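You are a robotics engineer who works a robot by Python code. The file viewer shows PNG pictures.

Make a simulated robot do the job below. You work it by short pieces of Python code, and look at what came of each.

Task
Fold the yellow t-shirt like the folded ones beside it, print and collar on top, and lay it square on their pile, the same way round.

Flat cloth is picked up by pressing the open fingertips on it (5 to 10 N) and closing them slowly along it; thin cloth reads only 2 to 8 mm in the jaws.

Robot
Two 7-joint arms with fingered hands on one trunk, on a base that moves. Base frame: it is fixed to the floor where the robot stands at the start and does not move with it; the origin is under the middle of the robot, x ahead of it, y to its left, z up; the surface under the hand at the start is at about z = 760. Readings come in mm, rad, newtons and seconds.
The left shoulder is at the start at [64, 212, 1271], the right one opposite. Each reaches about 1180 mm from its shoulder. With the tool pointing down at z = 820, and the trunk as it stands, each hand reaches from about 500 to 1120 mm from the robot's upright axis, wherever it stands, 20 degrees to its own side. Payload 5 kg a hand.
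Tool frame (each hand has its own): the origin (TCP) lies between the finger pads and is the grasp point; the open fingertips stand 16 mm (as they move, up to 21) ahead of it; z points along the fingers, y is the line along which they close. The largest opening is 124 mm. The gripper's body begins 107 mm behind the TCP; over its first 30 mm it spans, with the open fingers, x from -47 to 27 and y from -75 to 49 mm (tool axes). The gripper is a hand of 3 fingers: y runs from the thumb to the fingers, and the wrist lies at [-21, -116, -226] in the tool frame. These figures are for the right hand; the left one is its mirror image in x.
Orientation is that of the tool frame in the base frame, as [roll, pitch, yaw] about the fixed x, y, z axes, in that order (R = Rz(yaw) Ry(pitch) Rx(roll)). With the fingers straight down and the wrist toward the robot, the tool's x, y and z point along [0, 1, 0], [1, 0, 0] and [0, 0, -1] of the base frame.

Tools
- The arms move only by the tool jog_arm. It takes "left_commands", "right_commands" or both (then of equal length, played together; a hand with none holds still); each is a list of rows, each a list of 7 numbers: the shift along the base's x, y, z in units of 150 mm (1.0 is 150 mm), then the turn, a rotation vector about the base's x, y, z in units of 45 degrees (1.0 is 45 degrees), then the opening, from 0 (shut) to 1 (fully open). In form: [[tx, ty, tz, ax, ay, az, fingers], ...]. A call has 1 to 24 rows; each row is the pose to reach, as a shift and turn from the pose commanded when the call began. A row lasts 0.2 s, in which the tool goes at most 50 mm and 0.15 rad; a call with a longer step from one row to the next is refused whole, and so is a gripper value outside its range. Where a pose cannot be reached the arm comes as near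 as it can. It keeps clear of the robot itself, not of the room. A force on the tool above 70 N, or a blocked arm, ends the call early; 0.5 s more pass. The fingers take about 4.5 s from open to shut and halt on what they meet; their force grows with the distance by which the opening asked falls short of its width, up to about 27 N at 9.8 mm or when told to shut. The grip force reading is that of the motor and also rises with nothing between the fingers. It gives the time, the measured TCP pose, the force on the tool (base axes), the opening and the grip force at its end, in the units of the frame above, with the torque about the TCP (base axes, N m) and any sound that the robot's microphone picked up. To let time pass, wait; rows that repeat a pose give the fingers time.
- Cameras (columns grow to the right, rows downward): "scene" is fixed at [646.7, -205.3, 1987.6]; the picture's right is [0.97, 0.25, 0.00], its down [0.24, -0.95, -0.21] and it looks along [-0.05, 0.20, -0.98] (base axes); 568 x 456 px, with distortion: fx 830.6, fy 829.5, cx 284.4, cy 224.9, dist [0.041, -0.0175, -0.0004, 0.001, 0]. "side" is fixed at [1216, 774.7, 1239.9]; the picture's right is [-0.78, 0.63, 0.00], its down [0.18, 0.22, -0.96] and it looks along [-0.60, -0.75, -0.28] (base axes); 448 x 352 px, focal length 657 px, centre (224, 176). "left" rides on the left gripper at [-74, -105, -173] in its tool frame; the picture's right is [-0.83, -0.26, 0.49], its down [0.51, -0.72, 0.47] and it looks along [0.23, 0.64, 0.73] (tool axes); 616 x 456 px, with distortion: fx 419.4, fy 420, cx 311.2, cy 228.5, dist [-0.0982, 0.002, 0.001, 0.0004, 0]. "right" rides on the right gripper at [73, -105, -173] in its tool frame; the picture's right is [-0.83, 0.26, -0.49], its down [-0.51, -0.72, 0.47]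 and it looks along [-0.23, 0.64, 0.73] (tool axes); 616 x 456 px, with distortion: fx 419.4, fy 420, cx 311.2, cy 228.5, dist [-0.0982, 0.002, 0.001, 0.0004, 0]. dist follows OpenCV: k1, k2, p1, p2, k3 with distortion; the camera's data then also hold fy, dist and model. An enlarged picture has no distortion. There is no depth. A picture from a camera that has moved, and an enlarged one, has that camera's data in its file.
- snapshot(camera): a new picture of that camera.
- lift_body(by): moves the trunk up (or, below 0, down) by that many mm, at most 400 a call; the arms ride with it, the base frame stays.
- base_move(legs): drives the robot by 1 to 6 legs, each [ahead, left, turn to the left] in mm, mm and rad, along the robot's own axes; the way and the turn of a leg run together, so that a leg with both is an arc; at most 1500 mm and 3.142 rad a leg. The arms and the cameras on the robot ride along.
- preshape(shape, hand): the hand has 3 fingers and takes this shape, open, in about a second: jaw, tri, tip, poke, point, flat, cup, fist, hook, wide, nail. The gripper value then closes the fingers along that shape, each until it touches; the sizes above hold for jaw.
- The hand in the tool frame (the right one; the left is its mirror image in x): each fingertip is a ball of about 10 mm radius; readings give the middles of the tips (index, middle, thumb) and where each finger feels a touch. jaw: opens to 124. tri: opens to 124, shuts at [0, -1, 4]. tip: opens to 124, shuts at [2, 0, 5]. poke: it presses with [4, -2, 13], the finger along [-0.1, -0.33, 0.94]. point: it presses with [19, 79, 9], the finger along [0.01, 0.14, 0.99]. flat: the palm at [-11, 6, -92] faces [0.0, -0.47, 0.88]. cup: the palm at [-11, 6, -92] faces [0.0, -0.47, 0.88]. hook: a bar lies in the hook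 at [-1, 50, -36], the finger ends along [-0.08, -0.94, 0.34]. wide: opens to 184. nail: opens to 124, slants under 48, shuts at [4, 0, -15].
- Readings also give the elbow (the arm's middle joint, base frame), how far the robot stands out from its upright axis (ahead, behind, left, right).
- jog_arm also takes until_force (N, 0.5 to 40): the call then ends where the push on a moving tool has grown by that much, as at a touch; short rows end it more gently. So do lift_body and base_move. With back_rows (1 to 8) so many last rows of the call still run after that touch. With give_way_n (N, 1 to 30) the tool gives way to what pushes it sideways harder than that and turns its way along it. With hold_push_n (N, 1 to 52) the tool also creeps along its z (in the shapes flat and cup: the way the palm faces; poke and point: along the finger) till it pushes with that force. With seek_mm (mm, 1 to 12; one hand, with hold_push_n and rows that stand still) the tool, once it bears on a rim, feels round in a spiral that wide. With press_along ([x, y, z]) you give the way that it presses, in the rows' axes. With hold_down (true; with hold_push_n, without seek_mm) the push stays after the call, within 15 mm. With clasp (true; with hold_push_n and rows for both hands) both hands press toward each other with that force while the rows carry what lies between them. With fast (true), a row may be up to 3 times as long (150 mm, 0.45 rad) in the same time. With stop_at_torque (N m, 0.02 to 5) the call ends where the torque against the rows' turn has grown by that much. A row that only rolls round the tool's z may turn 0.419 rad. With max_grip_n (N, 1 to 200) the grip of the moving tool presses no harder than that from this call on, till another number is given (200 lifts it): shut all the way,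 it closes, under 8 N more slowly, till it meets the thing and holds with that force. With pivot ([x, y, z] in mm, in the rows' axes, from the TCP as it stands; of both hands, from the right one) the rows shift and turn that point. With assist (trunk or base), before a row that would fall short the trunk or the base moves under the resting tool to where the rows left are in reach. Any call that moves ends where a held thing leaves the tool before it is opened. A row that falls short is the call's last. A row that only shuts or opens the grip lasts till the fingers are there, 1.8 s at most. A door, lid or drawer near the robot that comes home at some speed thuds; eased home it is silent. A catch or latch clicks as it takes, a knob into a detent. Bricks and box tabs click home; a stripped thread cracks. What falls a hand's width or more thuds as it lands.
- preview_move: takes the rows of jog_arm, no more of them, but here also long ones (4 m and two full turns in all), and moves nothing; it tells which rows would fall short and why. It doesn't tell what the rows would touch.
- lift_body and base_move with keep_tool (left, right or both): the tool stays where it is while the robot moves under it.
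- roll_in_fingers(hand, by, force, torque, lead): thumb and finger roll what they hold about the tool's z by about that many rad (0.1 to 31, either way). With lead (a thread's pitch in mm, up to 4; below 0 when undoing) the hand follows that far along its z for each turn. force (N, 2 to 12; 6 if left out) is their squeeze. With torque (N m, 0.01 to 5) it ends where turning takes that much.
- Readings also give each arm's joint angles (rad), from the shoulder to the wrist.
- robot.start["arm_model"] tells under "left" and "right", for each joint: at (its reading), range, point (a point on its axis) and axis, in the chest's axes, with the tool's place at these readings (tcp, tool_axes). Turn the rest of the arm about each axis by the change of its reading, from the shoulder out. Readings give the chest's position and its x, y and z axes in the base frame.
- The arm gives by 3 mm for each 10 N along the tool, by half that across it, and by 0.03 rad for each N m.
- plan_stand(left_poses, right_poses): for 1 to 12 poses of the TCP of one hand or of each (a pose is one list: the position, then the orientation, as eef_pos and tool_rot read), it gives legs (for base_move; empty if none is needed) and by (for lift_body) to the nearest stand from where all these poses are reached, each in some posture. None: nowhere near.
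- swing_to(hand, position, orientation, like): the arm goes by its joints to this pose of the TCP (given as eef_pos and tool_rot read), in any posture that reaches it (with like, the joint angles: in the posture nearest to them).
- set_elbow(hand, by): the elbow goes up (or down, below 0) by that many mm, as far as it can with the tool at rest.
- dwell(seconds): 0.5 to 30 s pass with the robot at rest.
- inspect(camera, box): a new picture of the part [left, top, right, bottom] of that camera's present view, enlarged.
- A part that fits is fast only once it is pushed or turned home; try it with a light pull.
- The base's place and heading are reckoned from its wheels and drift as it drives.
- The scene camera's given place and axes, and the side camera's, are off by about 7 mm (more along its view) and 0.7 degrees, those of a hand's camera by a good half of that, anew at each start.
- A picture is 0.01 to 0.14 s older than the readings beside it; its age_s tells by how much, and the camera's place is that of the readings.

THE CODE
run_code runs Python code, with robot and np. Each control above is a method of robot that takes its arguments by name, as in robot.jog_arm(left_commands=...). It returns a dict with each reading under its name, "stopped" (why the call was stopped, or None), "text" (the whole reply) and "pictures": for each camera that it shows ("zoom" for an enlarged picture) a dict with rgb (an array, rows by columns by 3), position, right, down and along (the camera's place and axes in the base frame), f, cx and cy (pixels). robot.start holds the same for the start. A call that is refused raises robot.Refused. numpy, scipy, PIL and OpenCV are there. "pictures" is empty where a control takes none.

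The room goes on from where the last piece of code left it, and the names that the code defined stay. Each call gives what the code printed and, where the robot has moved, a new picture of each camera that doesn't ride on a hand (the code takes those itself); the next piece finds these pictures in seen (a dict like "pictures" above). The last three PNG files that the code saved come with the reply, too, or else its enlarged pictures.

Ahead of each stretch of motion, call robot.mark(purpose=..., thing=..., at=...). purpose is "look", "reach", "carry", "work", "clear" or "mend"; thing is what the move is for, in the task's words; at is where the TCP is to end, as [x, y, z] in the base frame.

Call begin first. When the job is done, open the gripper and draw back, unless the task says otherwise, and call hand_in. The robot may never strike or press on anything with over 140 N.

Request:
begin()

```text
The code runs in /workdir/runs/start0.
t: 0.0
left_eef_pos: [762.0, 159.0, 993.5]
left_tool_rot: [-3.134, -0.003, 1.574]
left_wrist_force: [0.0, 0.0, 0.0]
left_wrist_torque: [0.0, 0.0, 0.0]
left_grip_width: 123.6
left_grasp_force: 0.1
left_shape: jaw
left_fingertips: [[-8.9, 70.5, 4.3], [15.9, 71.1, 5.6], [-0.6, -71.9, 2.4]]
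left_joint angles: [1.11, 0.419, -0.438, 1.922, 0.403, -1.766, 0.539]
left_elbow: [370.0, 392.9, 948.9]
right_eef_pos: [545.9, -253.5, 975.6]
right_tool_rot: [3.136, 0.0, 1.576]
right_wrist_force: [0.0, 0.0, 0.0]
right_wrist_torque: [0.0, 0.0, 0.0]
right_grip_width: 123.6
right_grasp_force: 0.0
right_shape: jaw
right_fingertips: [[8.9, 70.2, 5.0], [-16.1, 71.8, 4.4], [0.8, -72.3, 1.6]]
right_joint angles: [0.635, 0.36, 0.026, 2.459, 0.37, -1.974, 0.281]
right_elbow: [193.1, -381.2, 841.0]
trunk travel left (down, up): [-463.0, 101.0]
robot x, y, heading: [-0.6, -0.3, -0.001]
stands out: [860.0, 260.0, 480.0, 460.0]
chest position: [45.8, -0.1, 1279.3]
chest axes: [[0.9111, 0.0, -0.4123], [0.0, 1.0, 0.0], [0.4123, 0.0, 0.9111]]
at 0 s; pictures: scene, side
```

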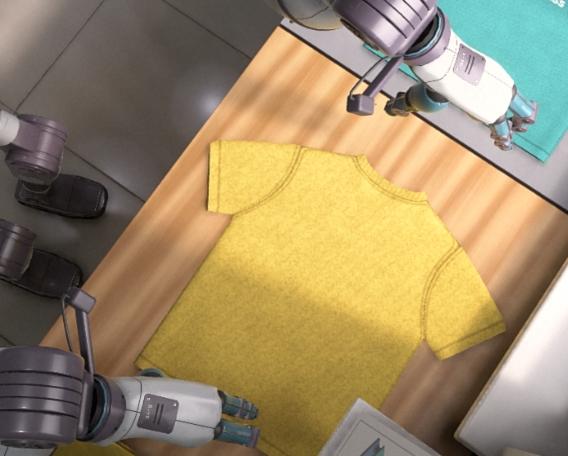

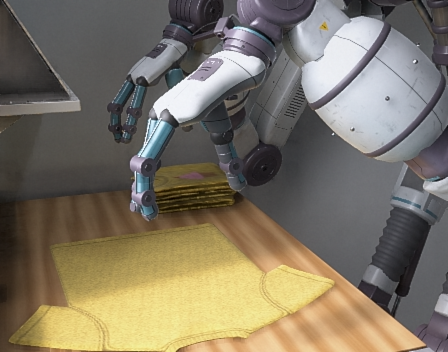

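```python
from PIL import Image
import os
print(os.getcwd())
print(robot.start.keys())
P={}
for c in ['scene','side','left','right']:
    r=robot.snapshot(camera=c)
    P[c]=r['pictures'][c]
    print(c,{k:v for k,v in P[c].items() if k!='rgb'})
    im=Image.fromarray(P[c]['rgb']); im=im.resize((im.width*2,im.height*2),Image.LANCZOS); im.save(f'{c}0.png')
print(robot.start['arm_model'])
```

```text
/workdir/runs/start0
dict_keys(['stopped', 'text', 't', 'left_eef_pos', 'left_tool_rot', 'left_wrist_force', 'left_wrist_torque', 'left_grip_width', 'left_grasp_force', 'left_shape', 'left_fingertips', 'left_joint angles', 'left_elbow', 'right_eef_pos', 'right_tool_rot', 'right_wrist_force', 'right_wrist_torque', 'right_grip_width', 'right_grasp_force', 'right_shape', 'right_fingertips', 'right_joint angles', 'right_elbow', 'trunk travel left (down, up)', 'robot x, y, heading', 'stands out', 'chest position', 'chest axes', 'pictures', 'arm_model'])
scene {'position': array([ 646.7, -205.3, 1987.6]), 'right': array([0.969 , 0.2473, 0.    ]), 'down': array([ 0.2419, -0.9479, -0.2074]), 'along': array([-0.0513,  0.2009, -0.9783]), 'f': 830.6, 'cx': 284.4, 'cy': 224.9, 'fy': 829.5, 'dist': array([ 0.041 , -0.0175, -0.0004,  0.001 ,  0.    ]), 'model': 'radial', 'age_s': 0.025}
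side {'position': array([1216. ,  774.7, 1239.9]), 'right': array([-0.7765,  0.6302,  0.    ]), 'down': array([ 0.1763,  0.2172, -0.9601]), 'along': array([-0.605 , -0.7455, -0.2797]), 'f': 656.8, 'cx': 224.0, 'cy': 176.0, 'age_s': 0.041}
left {'position': array([ 658.4,   85.1, 1166.7]), 'right': array([-0.2617, -0.8297, -0.493 ]), 'down': array([-0.7264,  0.5058, -0.4655]), 'along': array([ 0.6355,  0.2363, -0.735 ]), 'f': 419.4, 'cx': 311.2, 'cy': 228.5, 'fy': 420.0, 'dist': array([-0.0982,  0.002 ,  0.001 ,  0.0004,  0.    ]), 'model': 'radial', 'age_s': 0.028}
right {'position': array([ 440.5, -181. , 1149.3]), 'right': array([ 0.2643, -0.8284,  0.494 ]), 'down': array([-0.7159, -0.5117, -0.4749]), 'along': array([ 0.6462, -0.2282, -0.7283]), 'f': 419.4, 'cx': 311.2, 'cy': 228.5, 'fy': 420.0, 'dist': array([-0.0982,  0.002 ,  0.001 ,  0.0004,  0.    ]), 'model': 'radial', 'age_s': 0.03}
{'left': {'at': [1.11073, 0.41958, -0.4379, 1.92161, 0.40265, -1.76558, 0.53843], 'range': [[-1.15192, 2.96706], [-0.40143, 2.56563], [-2.56563, 2.56563], [0.03491, 2.51327], [-2.86234, 2.86234], [-2.00713, 2.00713], [-3.00197, 3.00197]], 'point': [[20.0, 127.9, 0.0], [20.0, 211.7, 0.0], [137.4, 270.2, -58.2], [431.4, 392.7, -167.6], [500.1, 330.5, -55.0], [572.7, 179.3, 194.0], [620.8, 179.5, 167.3]], 'axis': [[0.0, -1.0, 0.0], [0.4441, 0.0, 0.896], [-0.8182, -0.4075, 0.4055], [0.1423, -0.8271, -0.5438], [-0.2418, 0.5037, -0.8293], [-0.2451, -0.8587, -0.4501], [-0.8743, -0.0048, 0.4854]], 'slides': [False, False, False, False, False, False, False], 'tcp': [770.2, 159.1, 34.9], 'tool_axes': [[-0.0044, 1.0, 0.002], [0.9138, 0.0032, 0.4061], [0.4061, 0.0036, -0.9138]]}, 'right': {'at': [0.63565, 0.35919, 0.02566, 2.45882, 0.36949, -1.97467, 0.28135], 'range': [[-1.15192, 2.96706], [-0.40143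, 2.56563], [-2.56563, 2.56563], [0.03491, 2.51327], [-2.86234, 2.86234], [-2.00713, 2.00713], [-3.00197, 3.00197]], 'point': [[20.0, -128.0, 0.0], [20.0, -211.7, 0.0], [99.8, -262.2, -108.1], [314.6, -380.7, -338.8], [359.8, -353.0, -203.0], [381.7, -275.7, 86.3], [430.0, -275.5, 60.2]], 'axis': [[0.0, -1.0, 0.0], [-0.8047, 0.0, -0.5937], [0.5558, -0.3514, -0.7533], [-0.2293, -0.9359, 0.2675], [0.0729, 0.2575, 0.9635], [0.1368, -0.9596, 0.2461], [0.8798, 0.0035, -0.4754]], 'slides': [False, False, False, False, False, False, False], 'tcp': [580.7, -253.6, -70.5], 'tool_axes': [[-0.005, 1.0, -0.0019], [0.9091, 0.0054, 0.4165], [0.4165, 0.0003, -0.9091]]}}
at 0 s; pictures: side0.png, left0.png, right0.png
```

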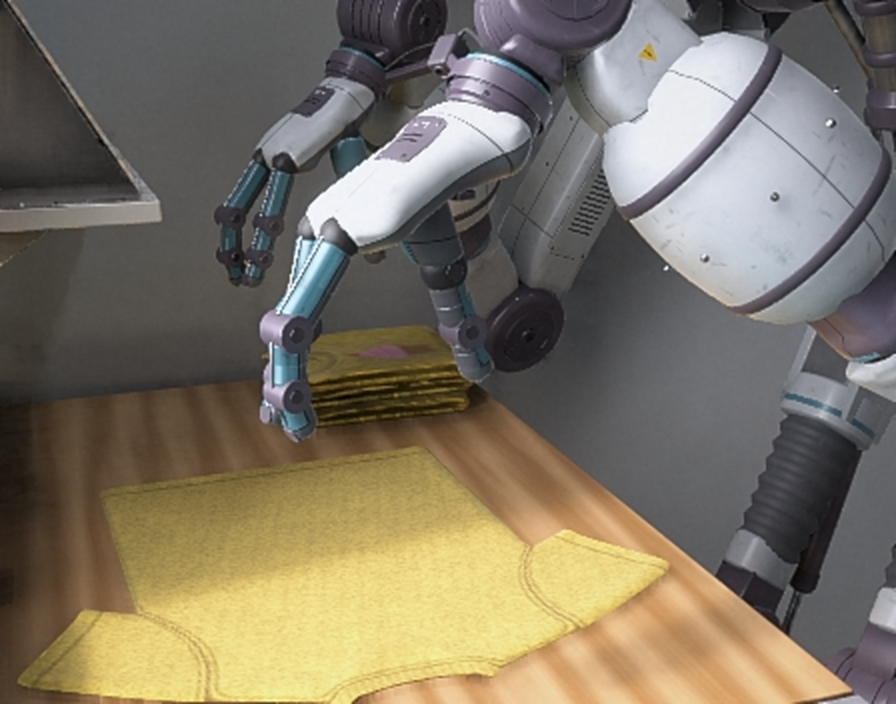

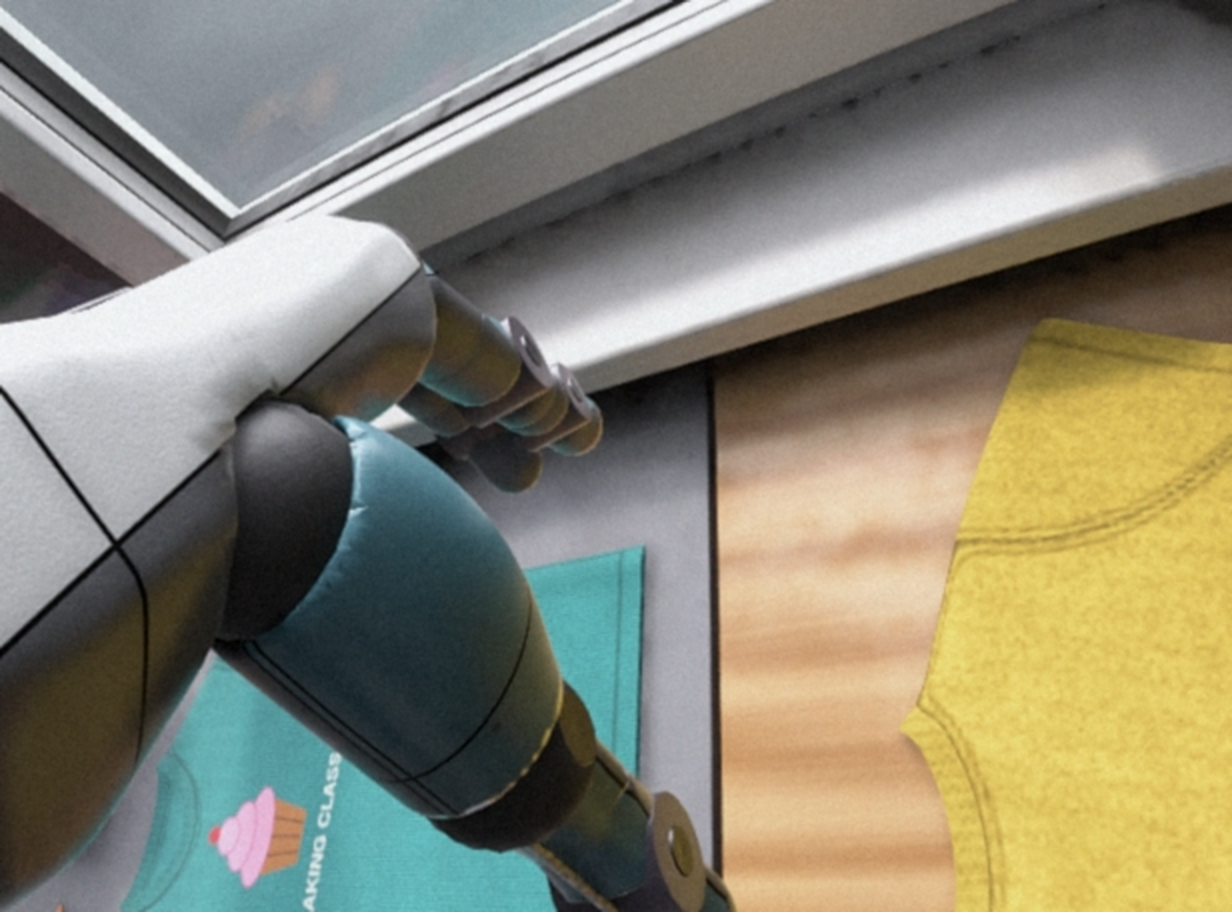

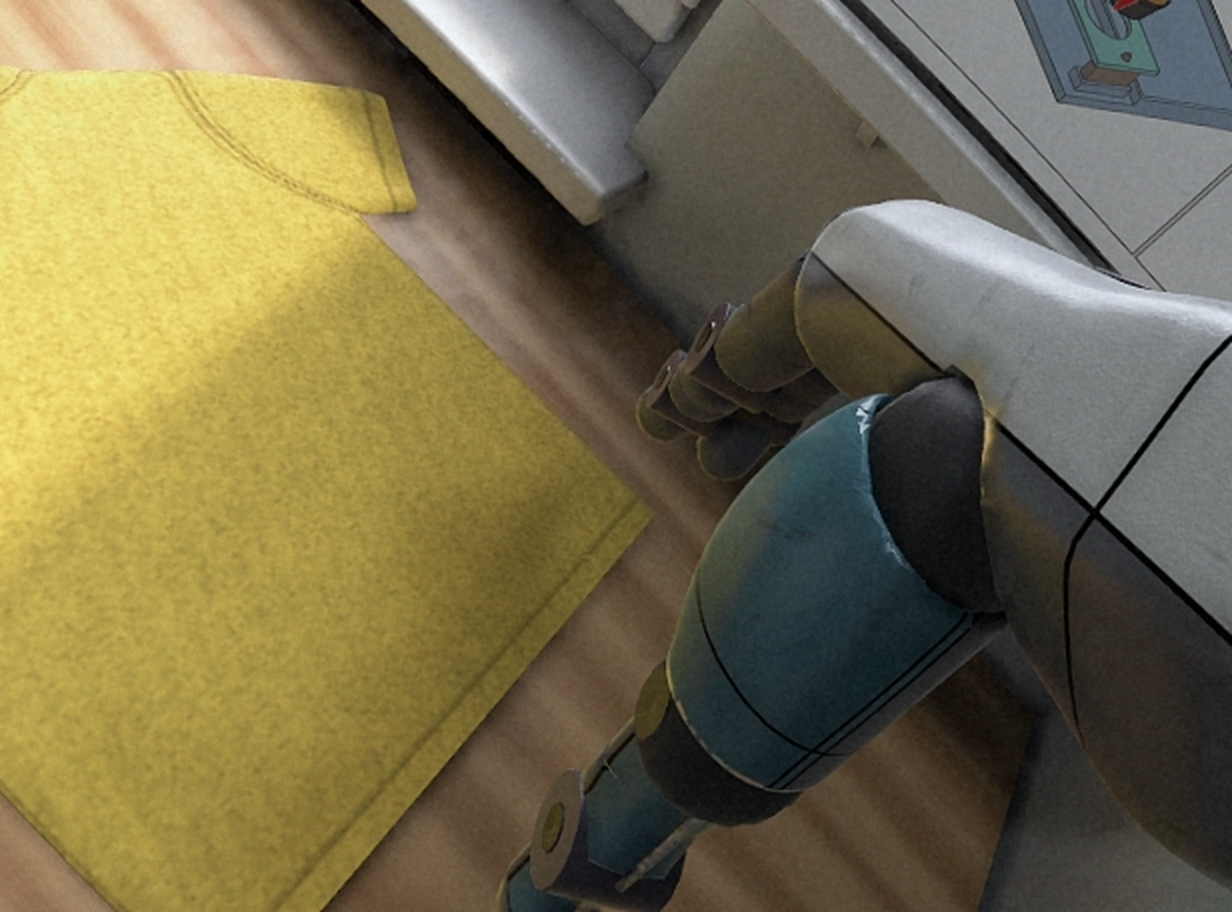

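View /workdir/runs/start0/scene0.png

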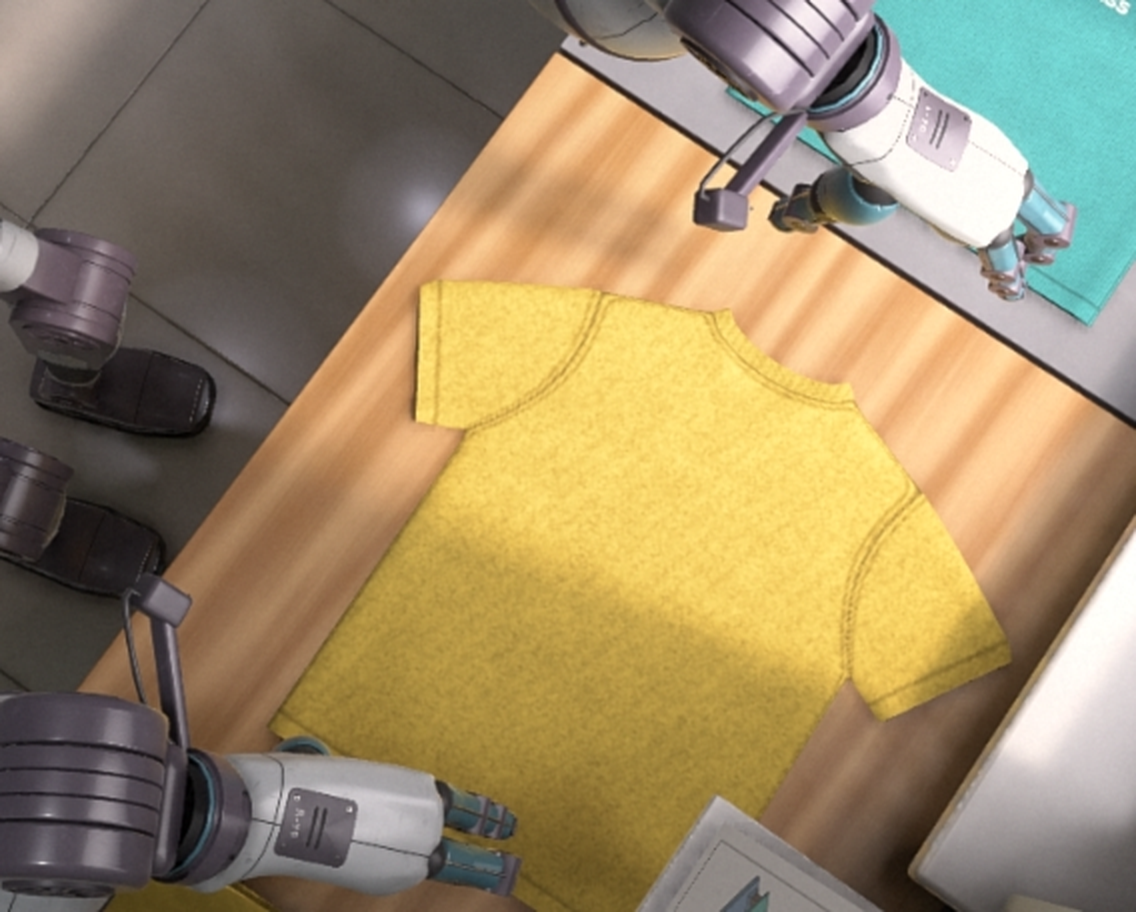

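```python
r=robot.inspect(camera='side',box=[120,150,250,230]); Z1=r['pictures']['zoom']; print({k:v for k,v in Z1.items() if k!='rgb'},Z1['rgb'].shape)
Image.fromarray(Z1['rgb']).save('z1.png')
r=robot.inspect(camera='scene',box=[0,330,200,456]); Z2=r['pictures']['zoom']; Image.fromarray(Z2['rgb']).save('z2.png')
r=robot.inspect(camera='scene',box=[280,300,568,456]); Z3=r['pictures']['zoom']; Image.fromarray(Z3['rgb']).save('z3.png')
```

```text
{'position': array([1216. ,  774.7, 1239.9]), 'right': array([-0.7765,  0.6302,  0.    ]), 'down': array([ 0.1763,  0.2172, -0.9601]), 'along': array([-0.605 , -0.7455, -0.2797]), 'f': 2263.6, 'cx': 358.4, 'cy': 127.8, 'age_s': 0.041} (352, 448, 3)
at 0 s; pictures: z1.png, z2.png, z3.png
```

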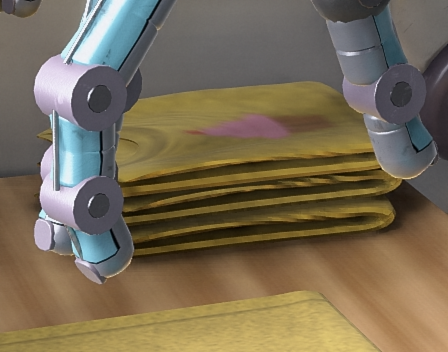

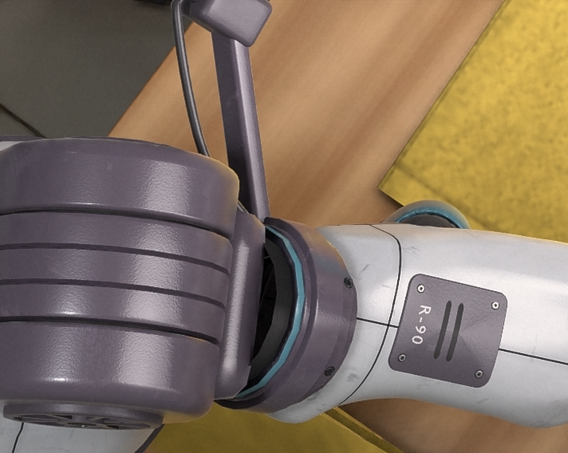

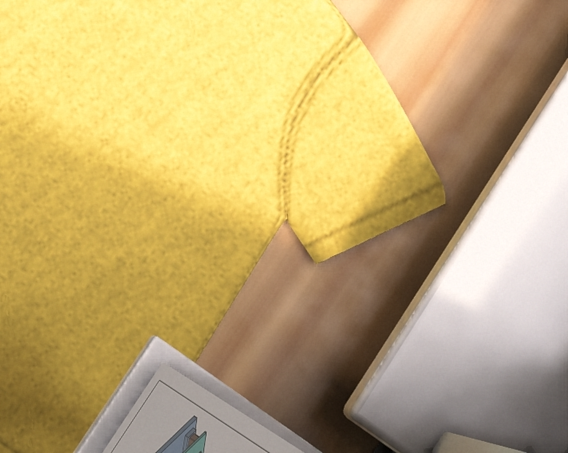

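```python
import cv2
from scipy.spatial.transform import Rotation as Rot
np.set_printoptions(precision=1,suppress=True,linewidth=150)
def Kd(p):
    K=np.array([[p['f'],0,p['cx']],[0,p.get('fy',p['f']),p['cy']],[0,0,1.]])
    d=np.array(p.get('dist',np.zeros(5)),float)
    return K,d
def Rm(p):
    R=np.array([p['right'],p['down'],p['along']],float)
    U,_,Vt=np.linalg.svd(R); return U@Vt
def ray(p,uv):
    K,d=Kd(p)
    n=cv2.undistortPoints(np.array([[uv]],float),K,d)[0,0]
    v=Rm(p).T@np.array([n[0],n[1],1.]); return np.array(p['position'],float),v/np.linalg.norm(v)
def bp(p,uv,z=760):
    o,v=ray(p,uv); return o+v*(z-o[2])/v[2]
def proj(p,X):
    X=np.atleast_2d(np.array(X,float)); K,d=Kd(p)
    Xc=(X-np.array(p['position']))@Rm(p).T
    n=Xc[:,:2]/Xc[:,2:3]; r2=(n**2).sum(1,keepdims=True)
    k1,k2,p1,p2,k3=d
    x,y=n[:,0:1],n[:,1:2]
    rad=1+k1*r2+k2*r2**2+k3*r2**3
    xd=x*rad+2*p1*x*y+p2*(r2+2*x*x); yd=y*rad+p1*(r2+2*y*y)+2*p2*x*y
    out=np.hstack([xd*K[0,0]+K[0,2],yd*K[1,1]+K[1,2]])
    out[(Xc[:,2]<=1)|(r2[:,0]>2.0)]=-1e4
    return out
def tri(*obs):
    A=np.zeros((3,3));b=np.zeros(3)
    rs=[ray(p,uv) for p,uv in obs]
    for o,v in rs:
        M=np.eye(3)-np.outer(v,v);A+=M;b+=M@o
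    X=np.linalg.solve(A,b)
    return X,[round(float(np.linalg.norm(np.cross(X-o,v))),1) for o,v in rs]
def ortho(p,z=760,xr=(150,1150),yr=(-800,400),s=1.0,grid=True):
    # top view: x up, y left
    xs=np.arange(xr[1],xr[0],-s); ys=np.arange(yr[1],yr[0],-s)
    Y,X=np.meshgrid(ys,xs)
    uv=proj(p,np.c_[X.ravel(),Y.ravel(),np.full(X.size,z)]).astype(np.float32)
    im=cv2.remap(p['rgb'],uv[:,0].reshape(X.shape),uv[:,1].reshape(X.shape),cv2.INTER_CUBIC)
    if grid:
        for x in range(int(np.ceil(xr[0]/100))*100,xr[1],100):
            r=int((xr[1]-x)/s); cv2.line(im,(0,r),(im.shape[1],r),(0,0,255),1); cv2.putText(im,str(x),(2,r-2),0,0.45,(255,0,0),1)
        for y in range(int(np.ceil(yr[0]/100))*100,yr[1],100):
            c=int((yr[1]-y)/s); cv2.line(im,(c,0),(c,im.shape[0]),(0,0,255),1); cv2.putText(im,str(y),(c+2,12),0,0.45,(255,0,0),1)
    return im
S,D,L,R_=P['scene'],P['side'],P['left'],P['right']
h=lambda u,v:((u+.5)/2-.5,(v+.5)/2-.5)
print('near hem',tri((S,h(270,725)),(D,h(421,447))))
print('near sleeve top',tri((S,h(421,283)),(D,h(670,566))))
print('near sleeve bot',tri((S,h(416,421)),(D,h(568,530))))
print('far sleeve top',tri((S,h(1011,660)),(D,h(18,684)),(R_,h(385,96)),(L,h(1042,319))))
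print('far sleeve bot',tri((S,h(882,720)),(D,h(82,610)),(R_,h(416,208))))
print('far hem',tri((D,h(101,492)),(R_,h(653,514))))
print('collar far',tri((S,h(849,383)),(L,h(900,730))))
print('table corner',tri((S,h(558,52)),(D,h(853,694))))
print('shelf corner',tri((S,h(717,797)),(D,h(160,203))))
print('sill corner',tri((S,h(912,872)),(R_,h(602,200))))
Image.fromarray(ortho(S)).save('o1.png')
Image.fromarray(ortho(D)).save('o2.png')
Image.fromarray(ortho(R_)).save('o3.png')
```

```text
near hem (array([ 434.9, -212.6,  775. ]), [12.5, 12.5])
near sleeve top (array([449.9, 134.1, 776.1]), [10.9, 10.9])
near sleeve bot (array([472.1,  32.2, 777.5]), [6.8, 6.8])
far sleeve top (array([936.7, -36. , 770.2]), [9.9, 3.4, 11.3, 5.0])
far sleeve bot (array([ 857.9, -102.2,  773.6]), [11.9, 4.9, 8.7])
far hem (array([ 746.8, -327.4,  770. ]), [3.7, 3.7])
collar far (array([766.3, 131.2, 809.9]), [5.8, 5.8])
table corner (array([502.5, 343. , 775. ]), [10.1, 10.1])
shelf corner (array([ 729.3, -185.1, 1059. ]), [5.9, 5.9])
sill corner (array([ 876.9, -199. ,  849.1]), [6.7, 6.7])
at 0 s; pictures: o1.png, o2.png, o3.png
```

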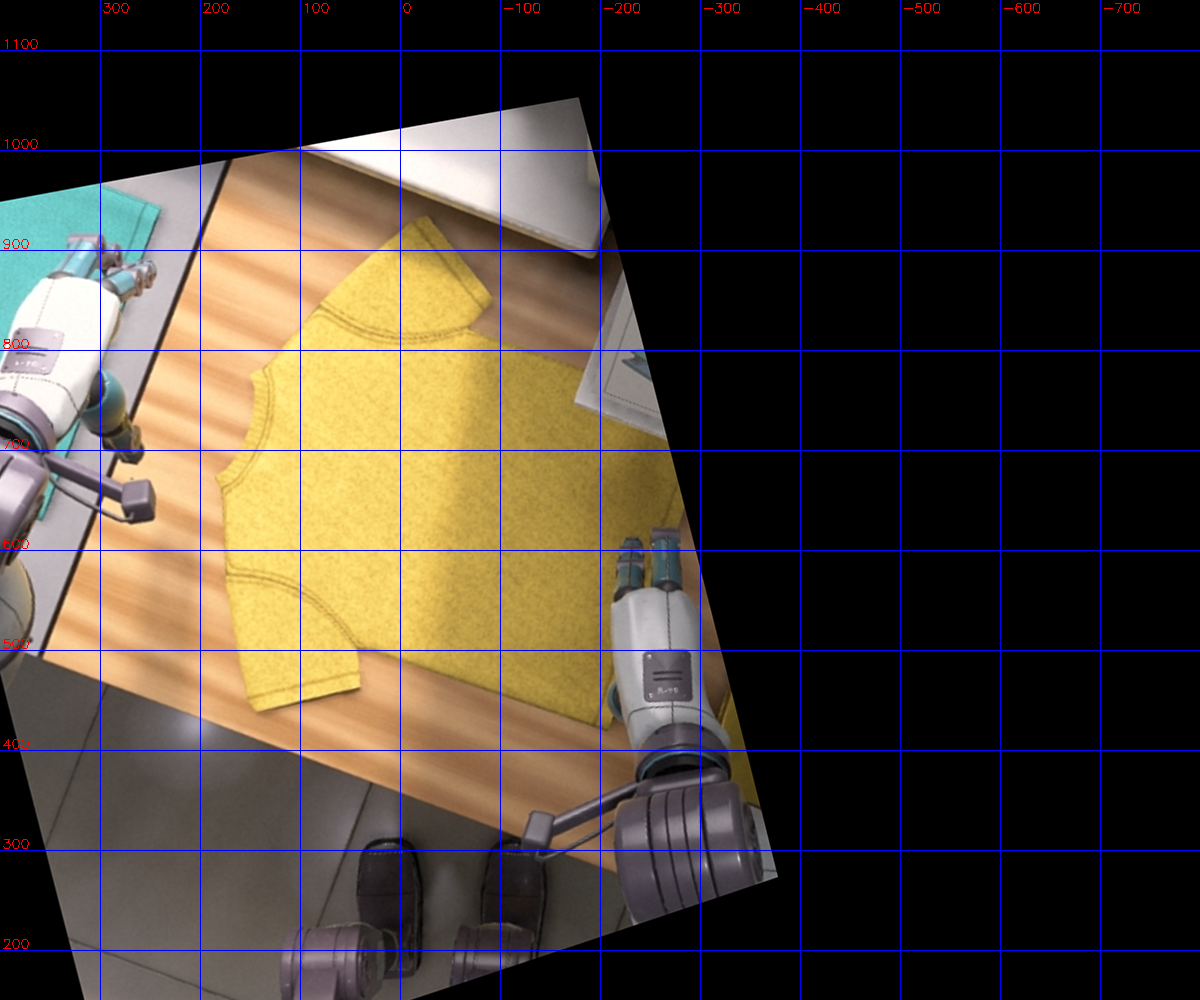

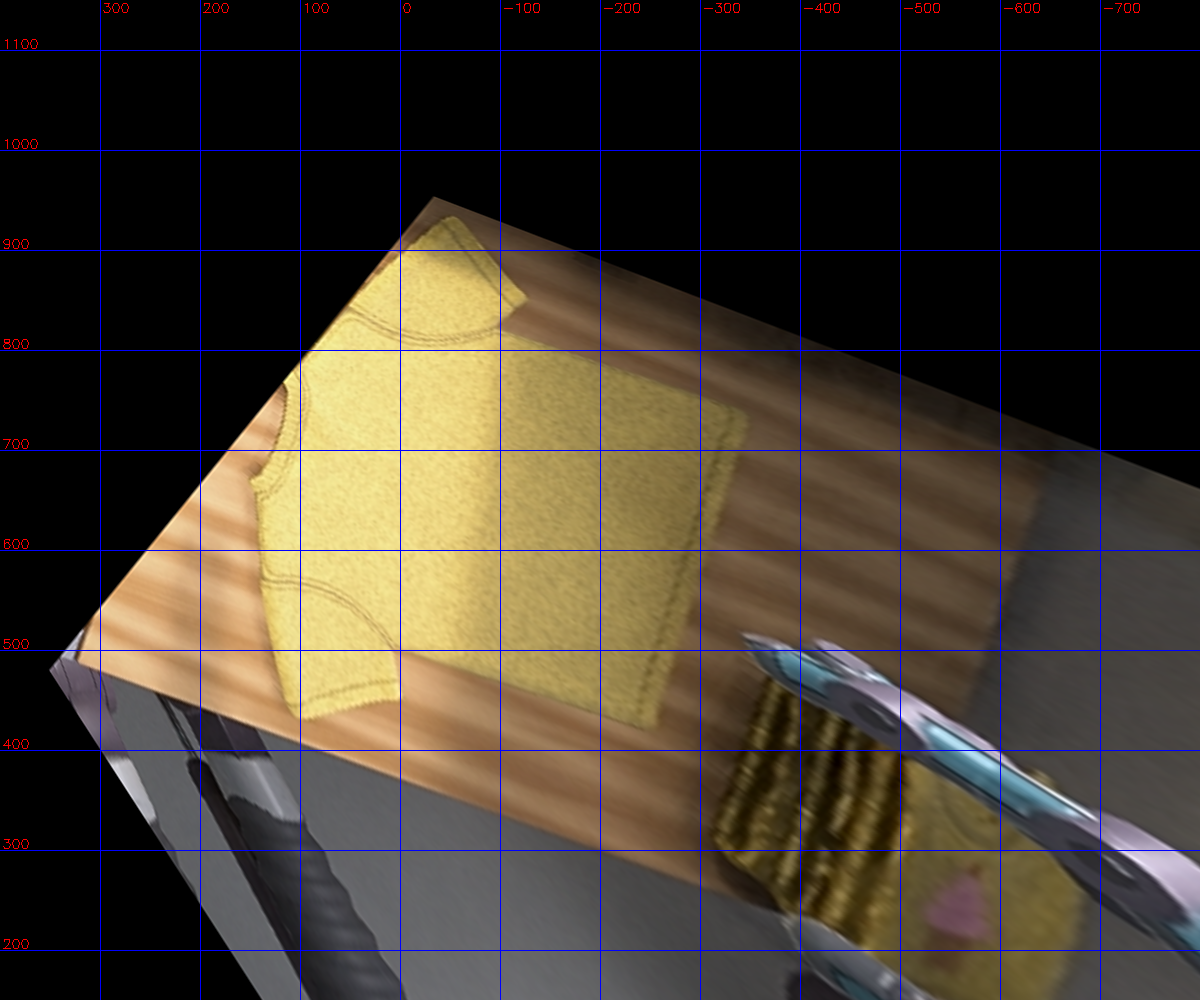

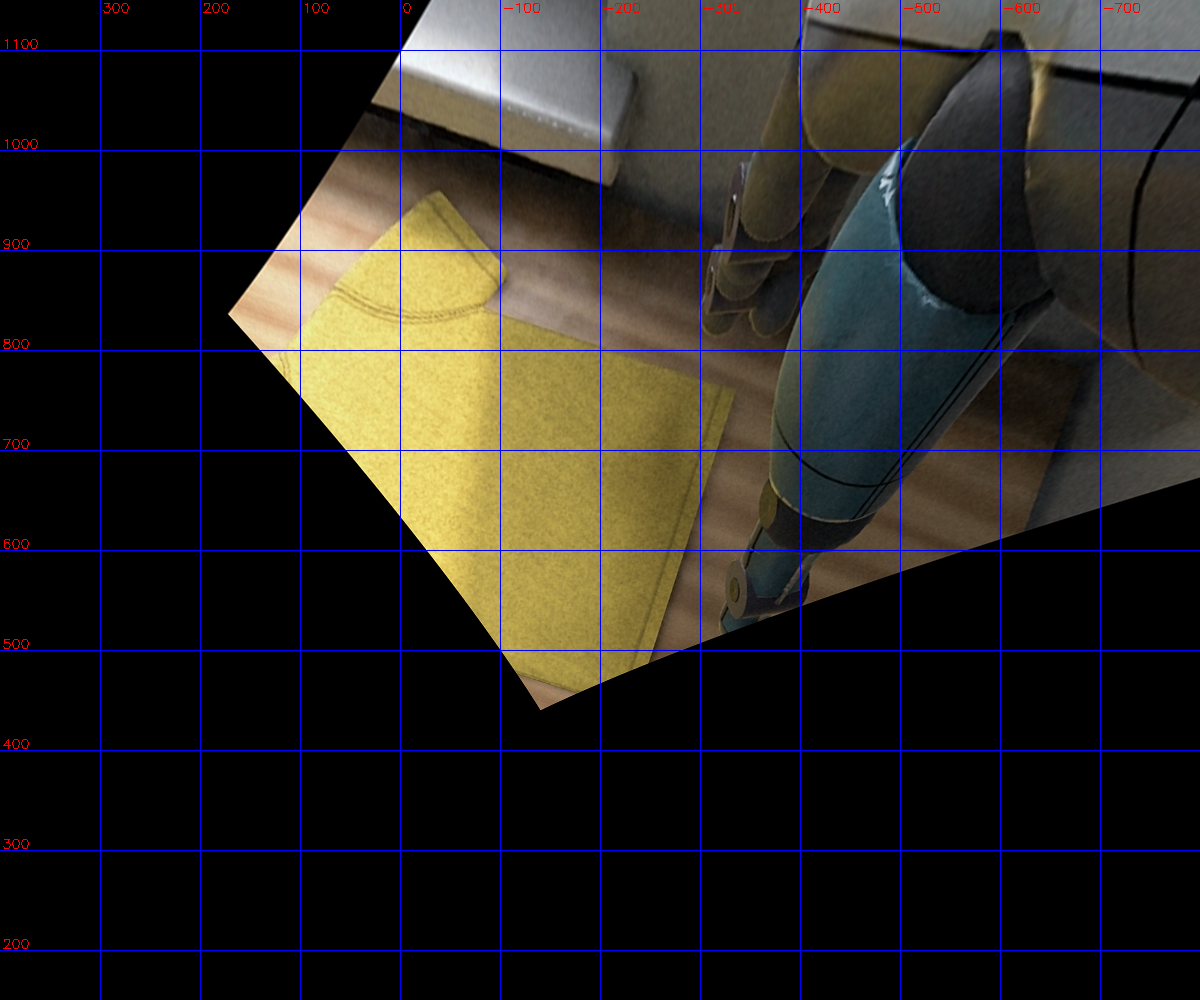

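```python
def zoom(cam,box,name=None,scale=2):
    r=robot.inspect(camera=cam,box=list(box)); Z=r['pictures']['zoom']
    if name:
        im=Image.fromarray(Z['rgb']); im=im.resize((im.width*scale,im.height*scale),Image.LANCZOS); im.save(name)
    return Z
Za=zoom('side',[125,155,205,218],'z1.png'); Zb=zoom('side',[175,155,255,218],'z2.png')
Zc=zoom('side',[0,0,160,200],'z3.png')
```

```text
at 0 s; pictures: z1.png, z2.png, z3.png
```

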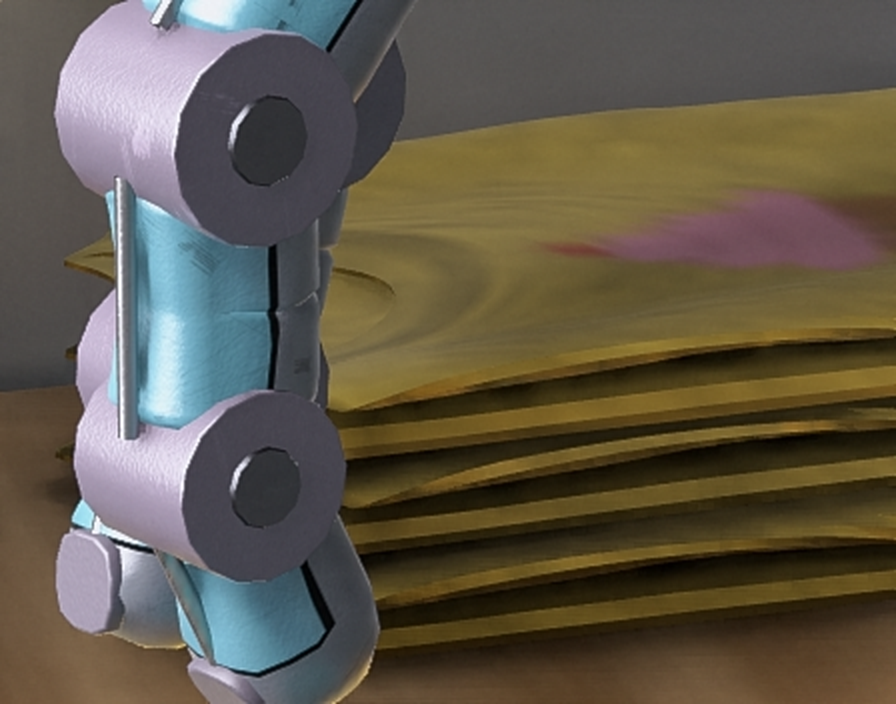

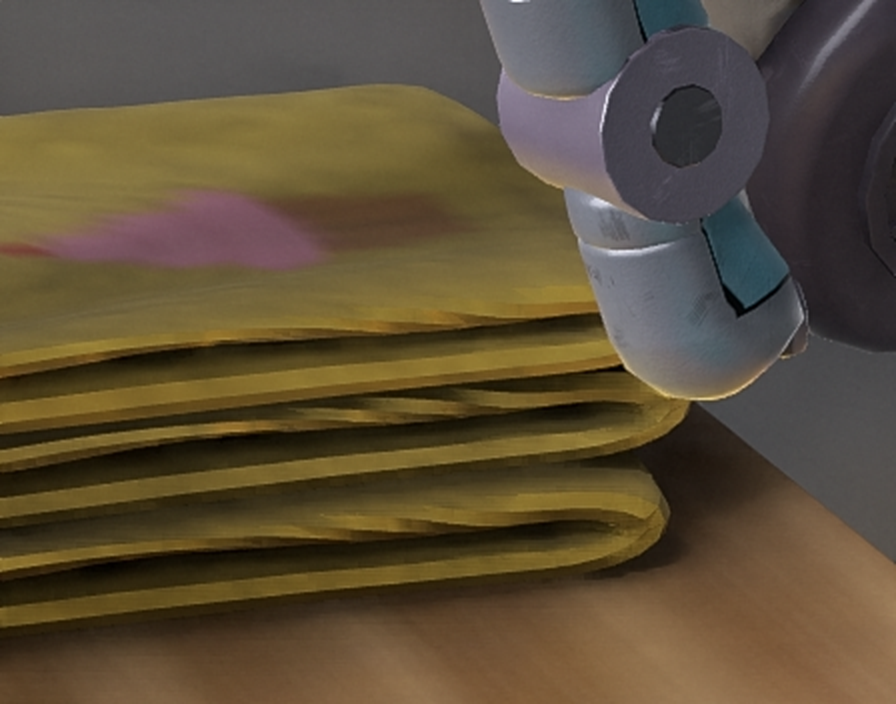

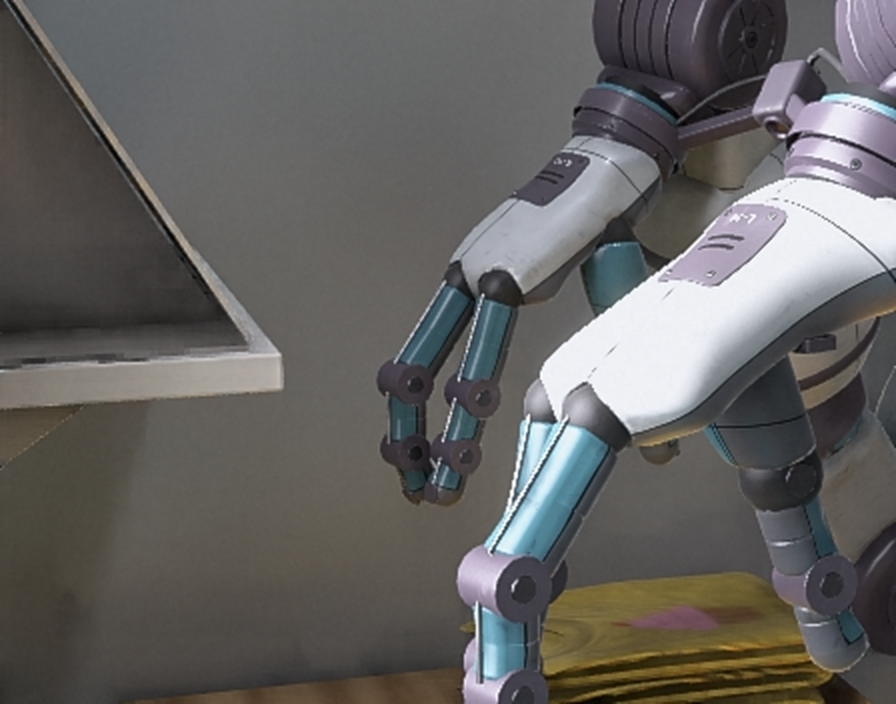

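```python
from scipy.optimize import least_squares
def Rt(rpy): return Rot.from_euler('xyz',rpy).as_matrix()
st=robot.start
def tips(r,hand): return np.array(r[hand+'_eef_pos'])+np.array(r[hand+'_fingertips'])@Rt(r[hand+'_tool_rot']).T
obs={
 'nhem':{'scene':h(270,725),'side':h(421,447)},
 'nst':{'scene':h(421,283),'side':h(670,566)},
 'nsb':{'scene':h(416,421),'side':h(568,530)},
 'npit':{'scene':h(467,430),'side':h(530,544)},
 'fst':{'scene':h(1011,660),'side':h(18,684),'right':h(385,96),'left':h(1042,319)},
 'fsb':{'scene':h(882,720),'side':h(82,610),'right':h(416,208)},
 'fpit':{'scene':h(846,679),'side':h(137,612),'right':h(362,215)},
 'fhem':{'side':h(101,492),'right':h(653,514)},
 'ncol':{'scene':h(727,309),'side':h(497,675)},
 'fcol':{'scene':h(849,383),'left':h(900,730)},
 'nsh':{'scene':h(604,292),'side':h(581,626)},
 'fsh':{'scene':h(920,493),'right':h(175,70),'left':h(955,543)},
 'tcorner':{'scene':h(558,52),'side':h(853,694)},
 'teal':{'scene':h(1091,325),'left':h(645,546)},
 'shelf':{'scene':h(717,797),'side':h(160,203)},
}
print(tips(st,'left'),tips(st,'right'))
for c in ['scene','side']:
    im=cv2.resize(P[c]['rgb'],None,fx=3,fy=3,interpolation=cv2.INTER_CUBIC)
    for hand in ['left','right']:
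        for uv in proj(P[c],tips(st,hand)):
            cv2.circle(im,(int(uv[0]*3+1),int(uv[1]*3+1)),4,(255,0,0),-1)
    Image.fromarray(im).save(c+'_t.png')
```

```text
[[832.5 150.3 988.6]
 [833.  175.1 987.4]
 [690.1 158.2 991.6]] [[ 616.1 -244.2  971. ]
 [ 617.8 -269.2  971.6]
 [ 473.6 -253.1  973.6]]
at 0 s; pictures: scene_t.png, side_t.png
```

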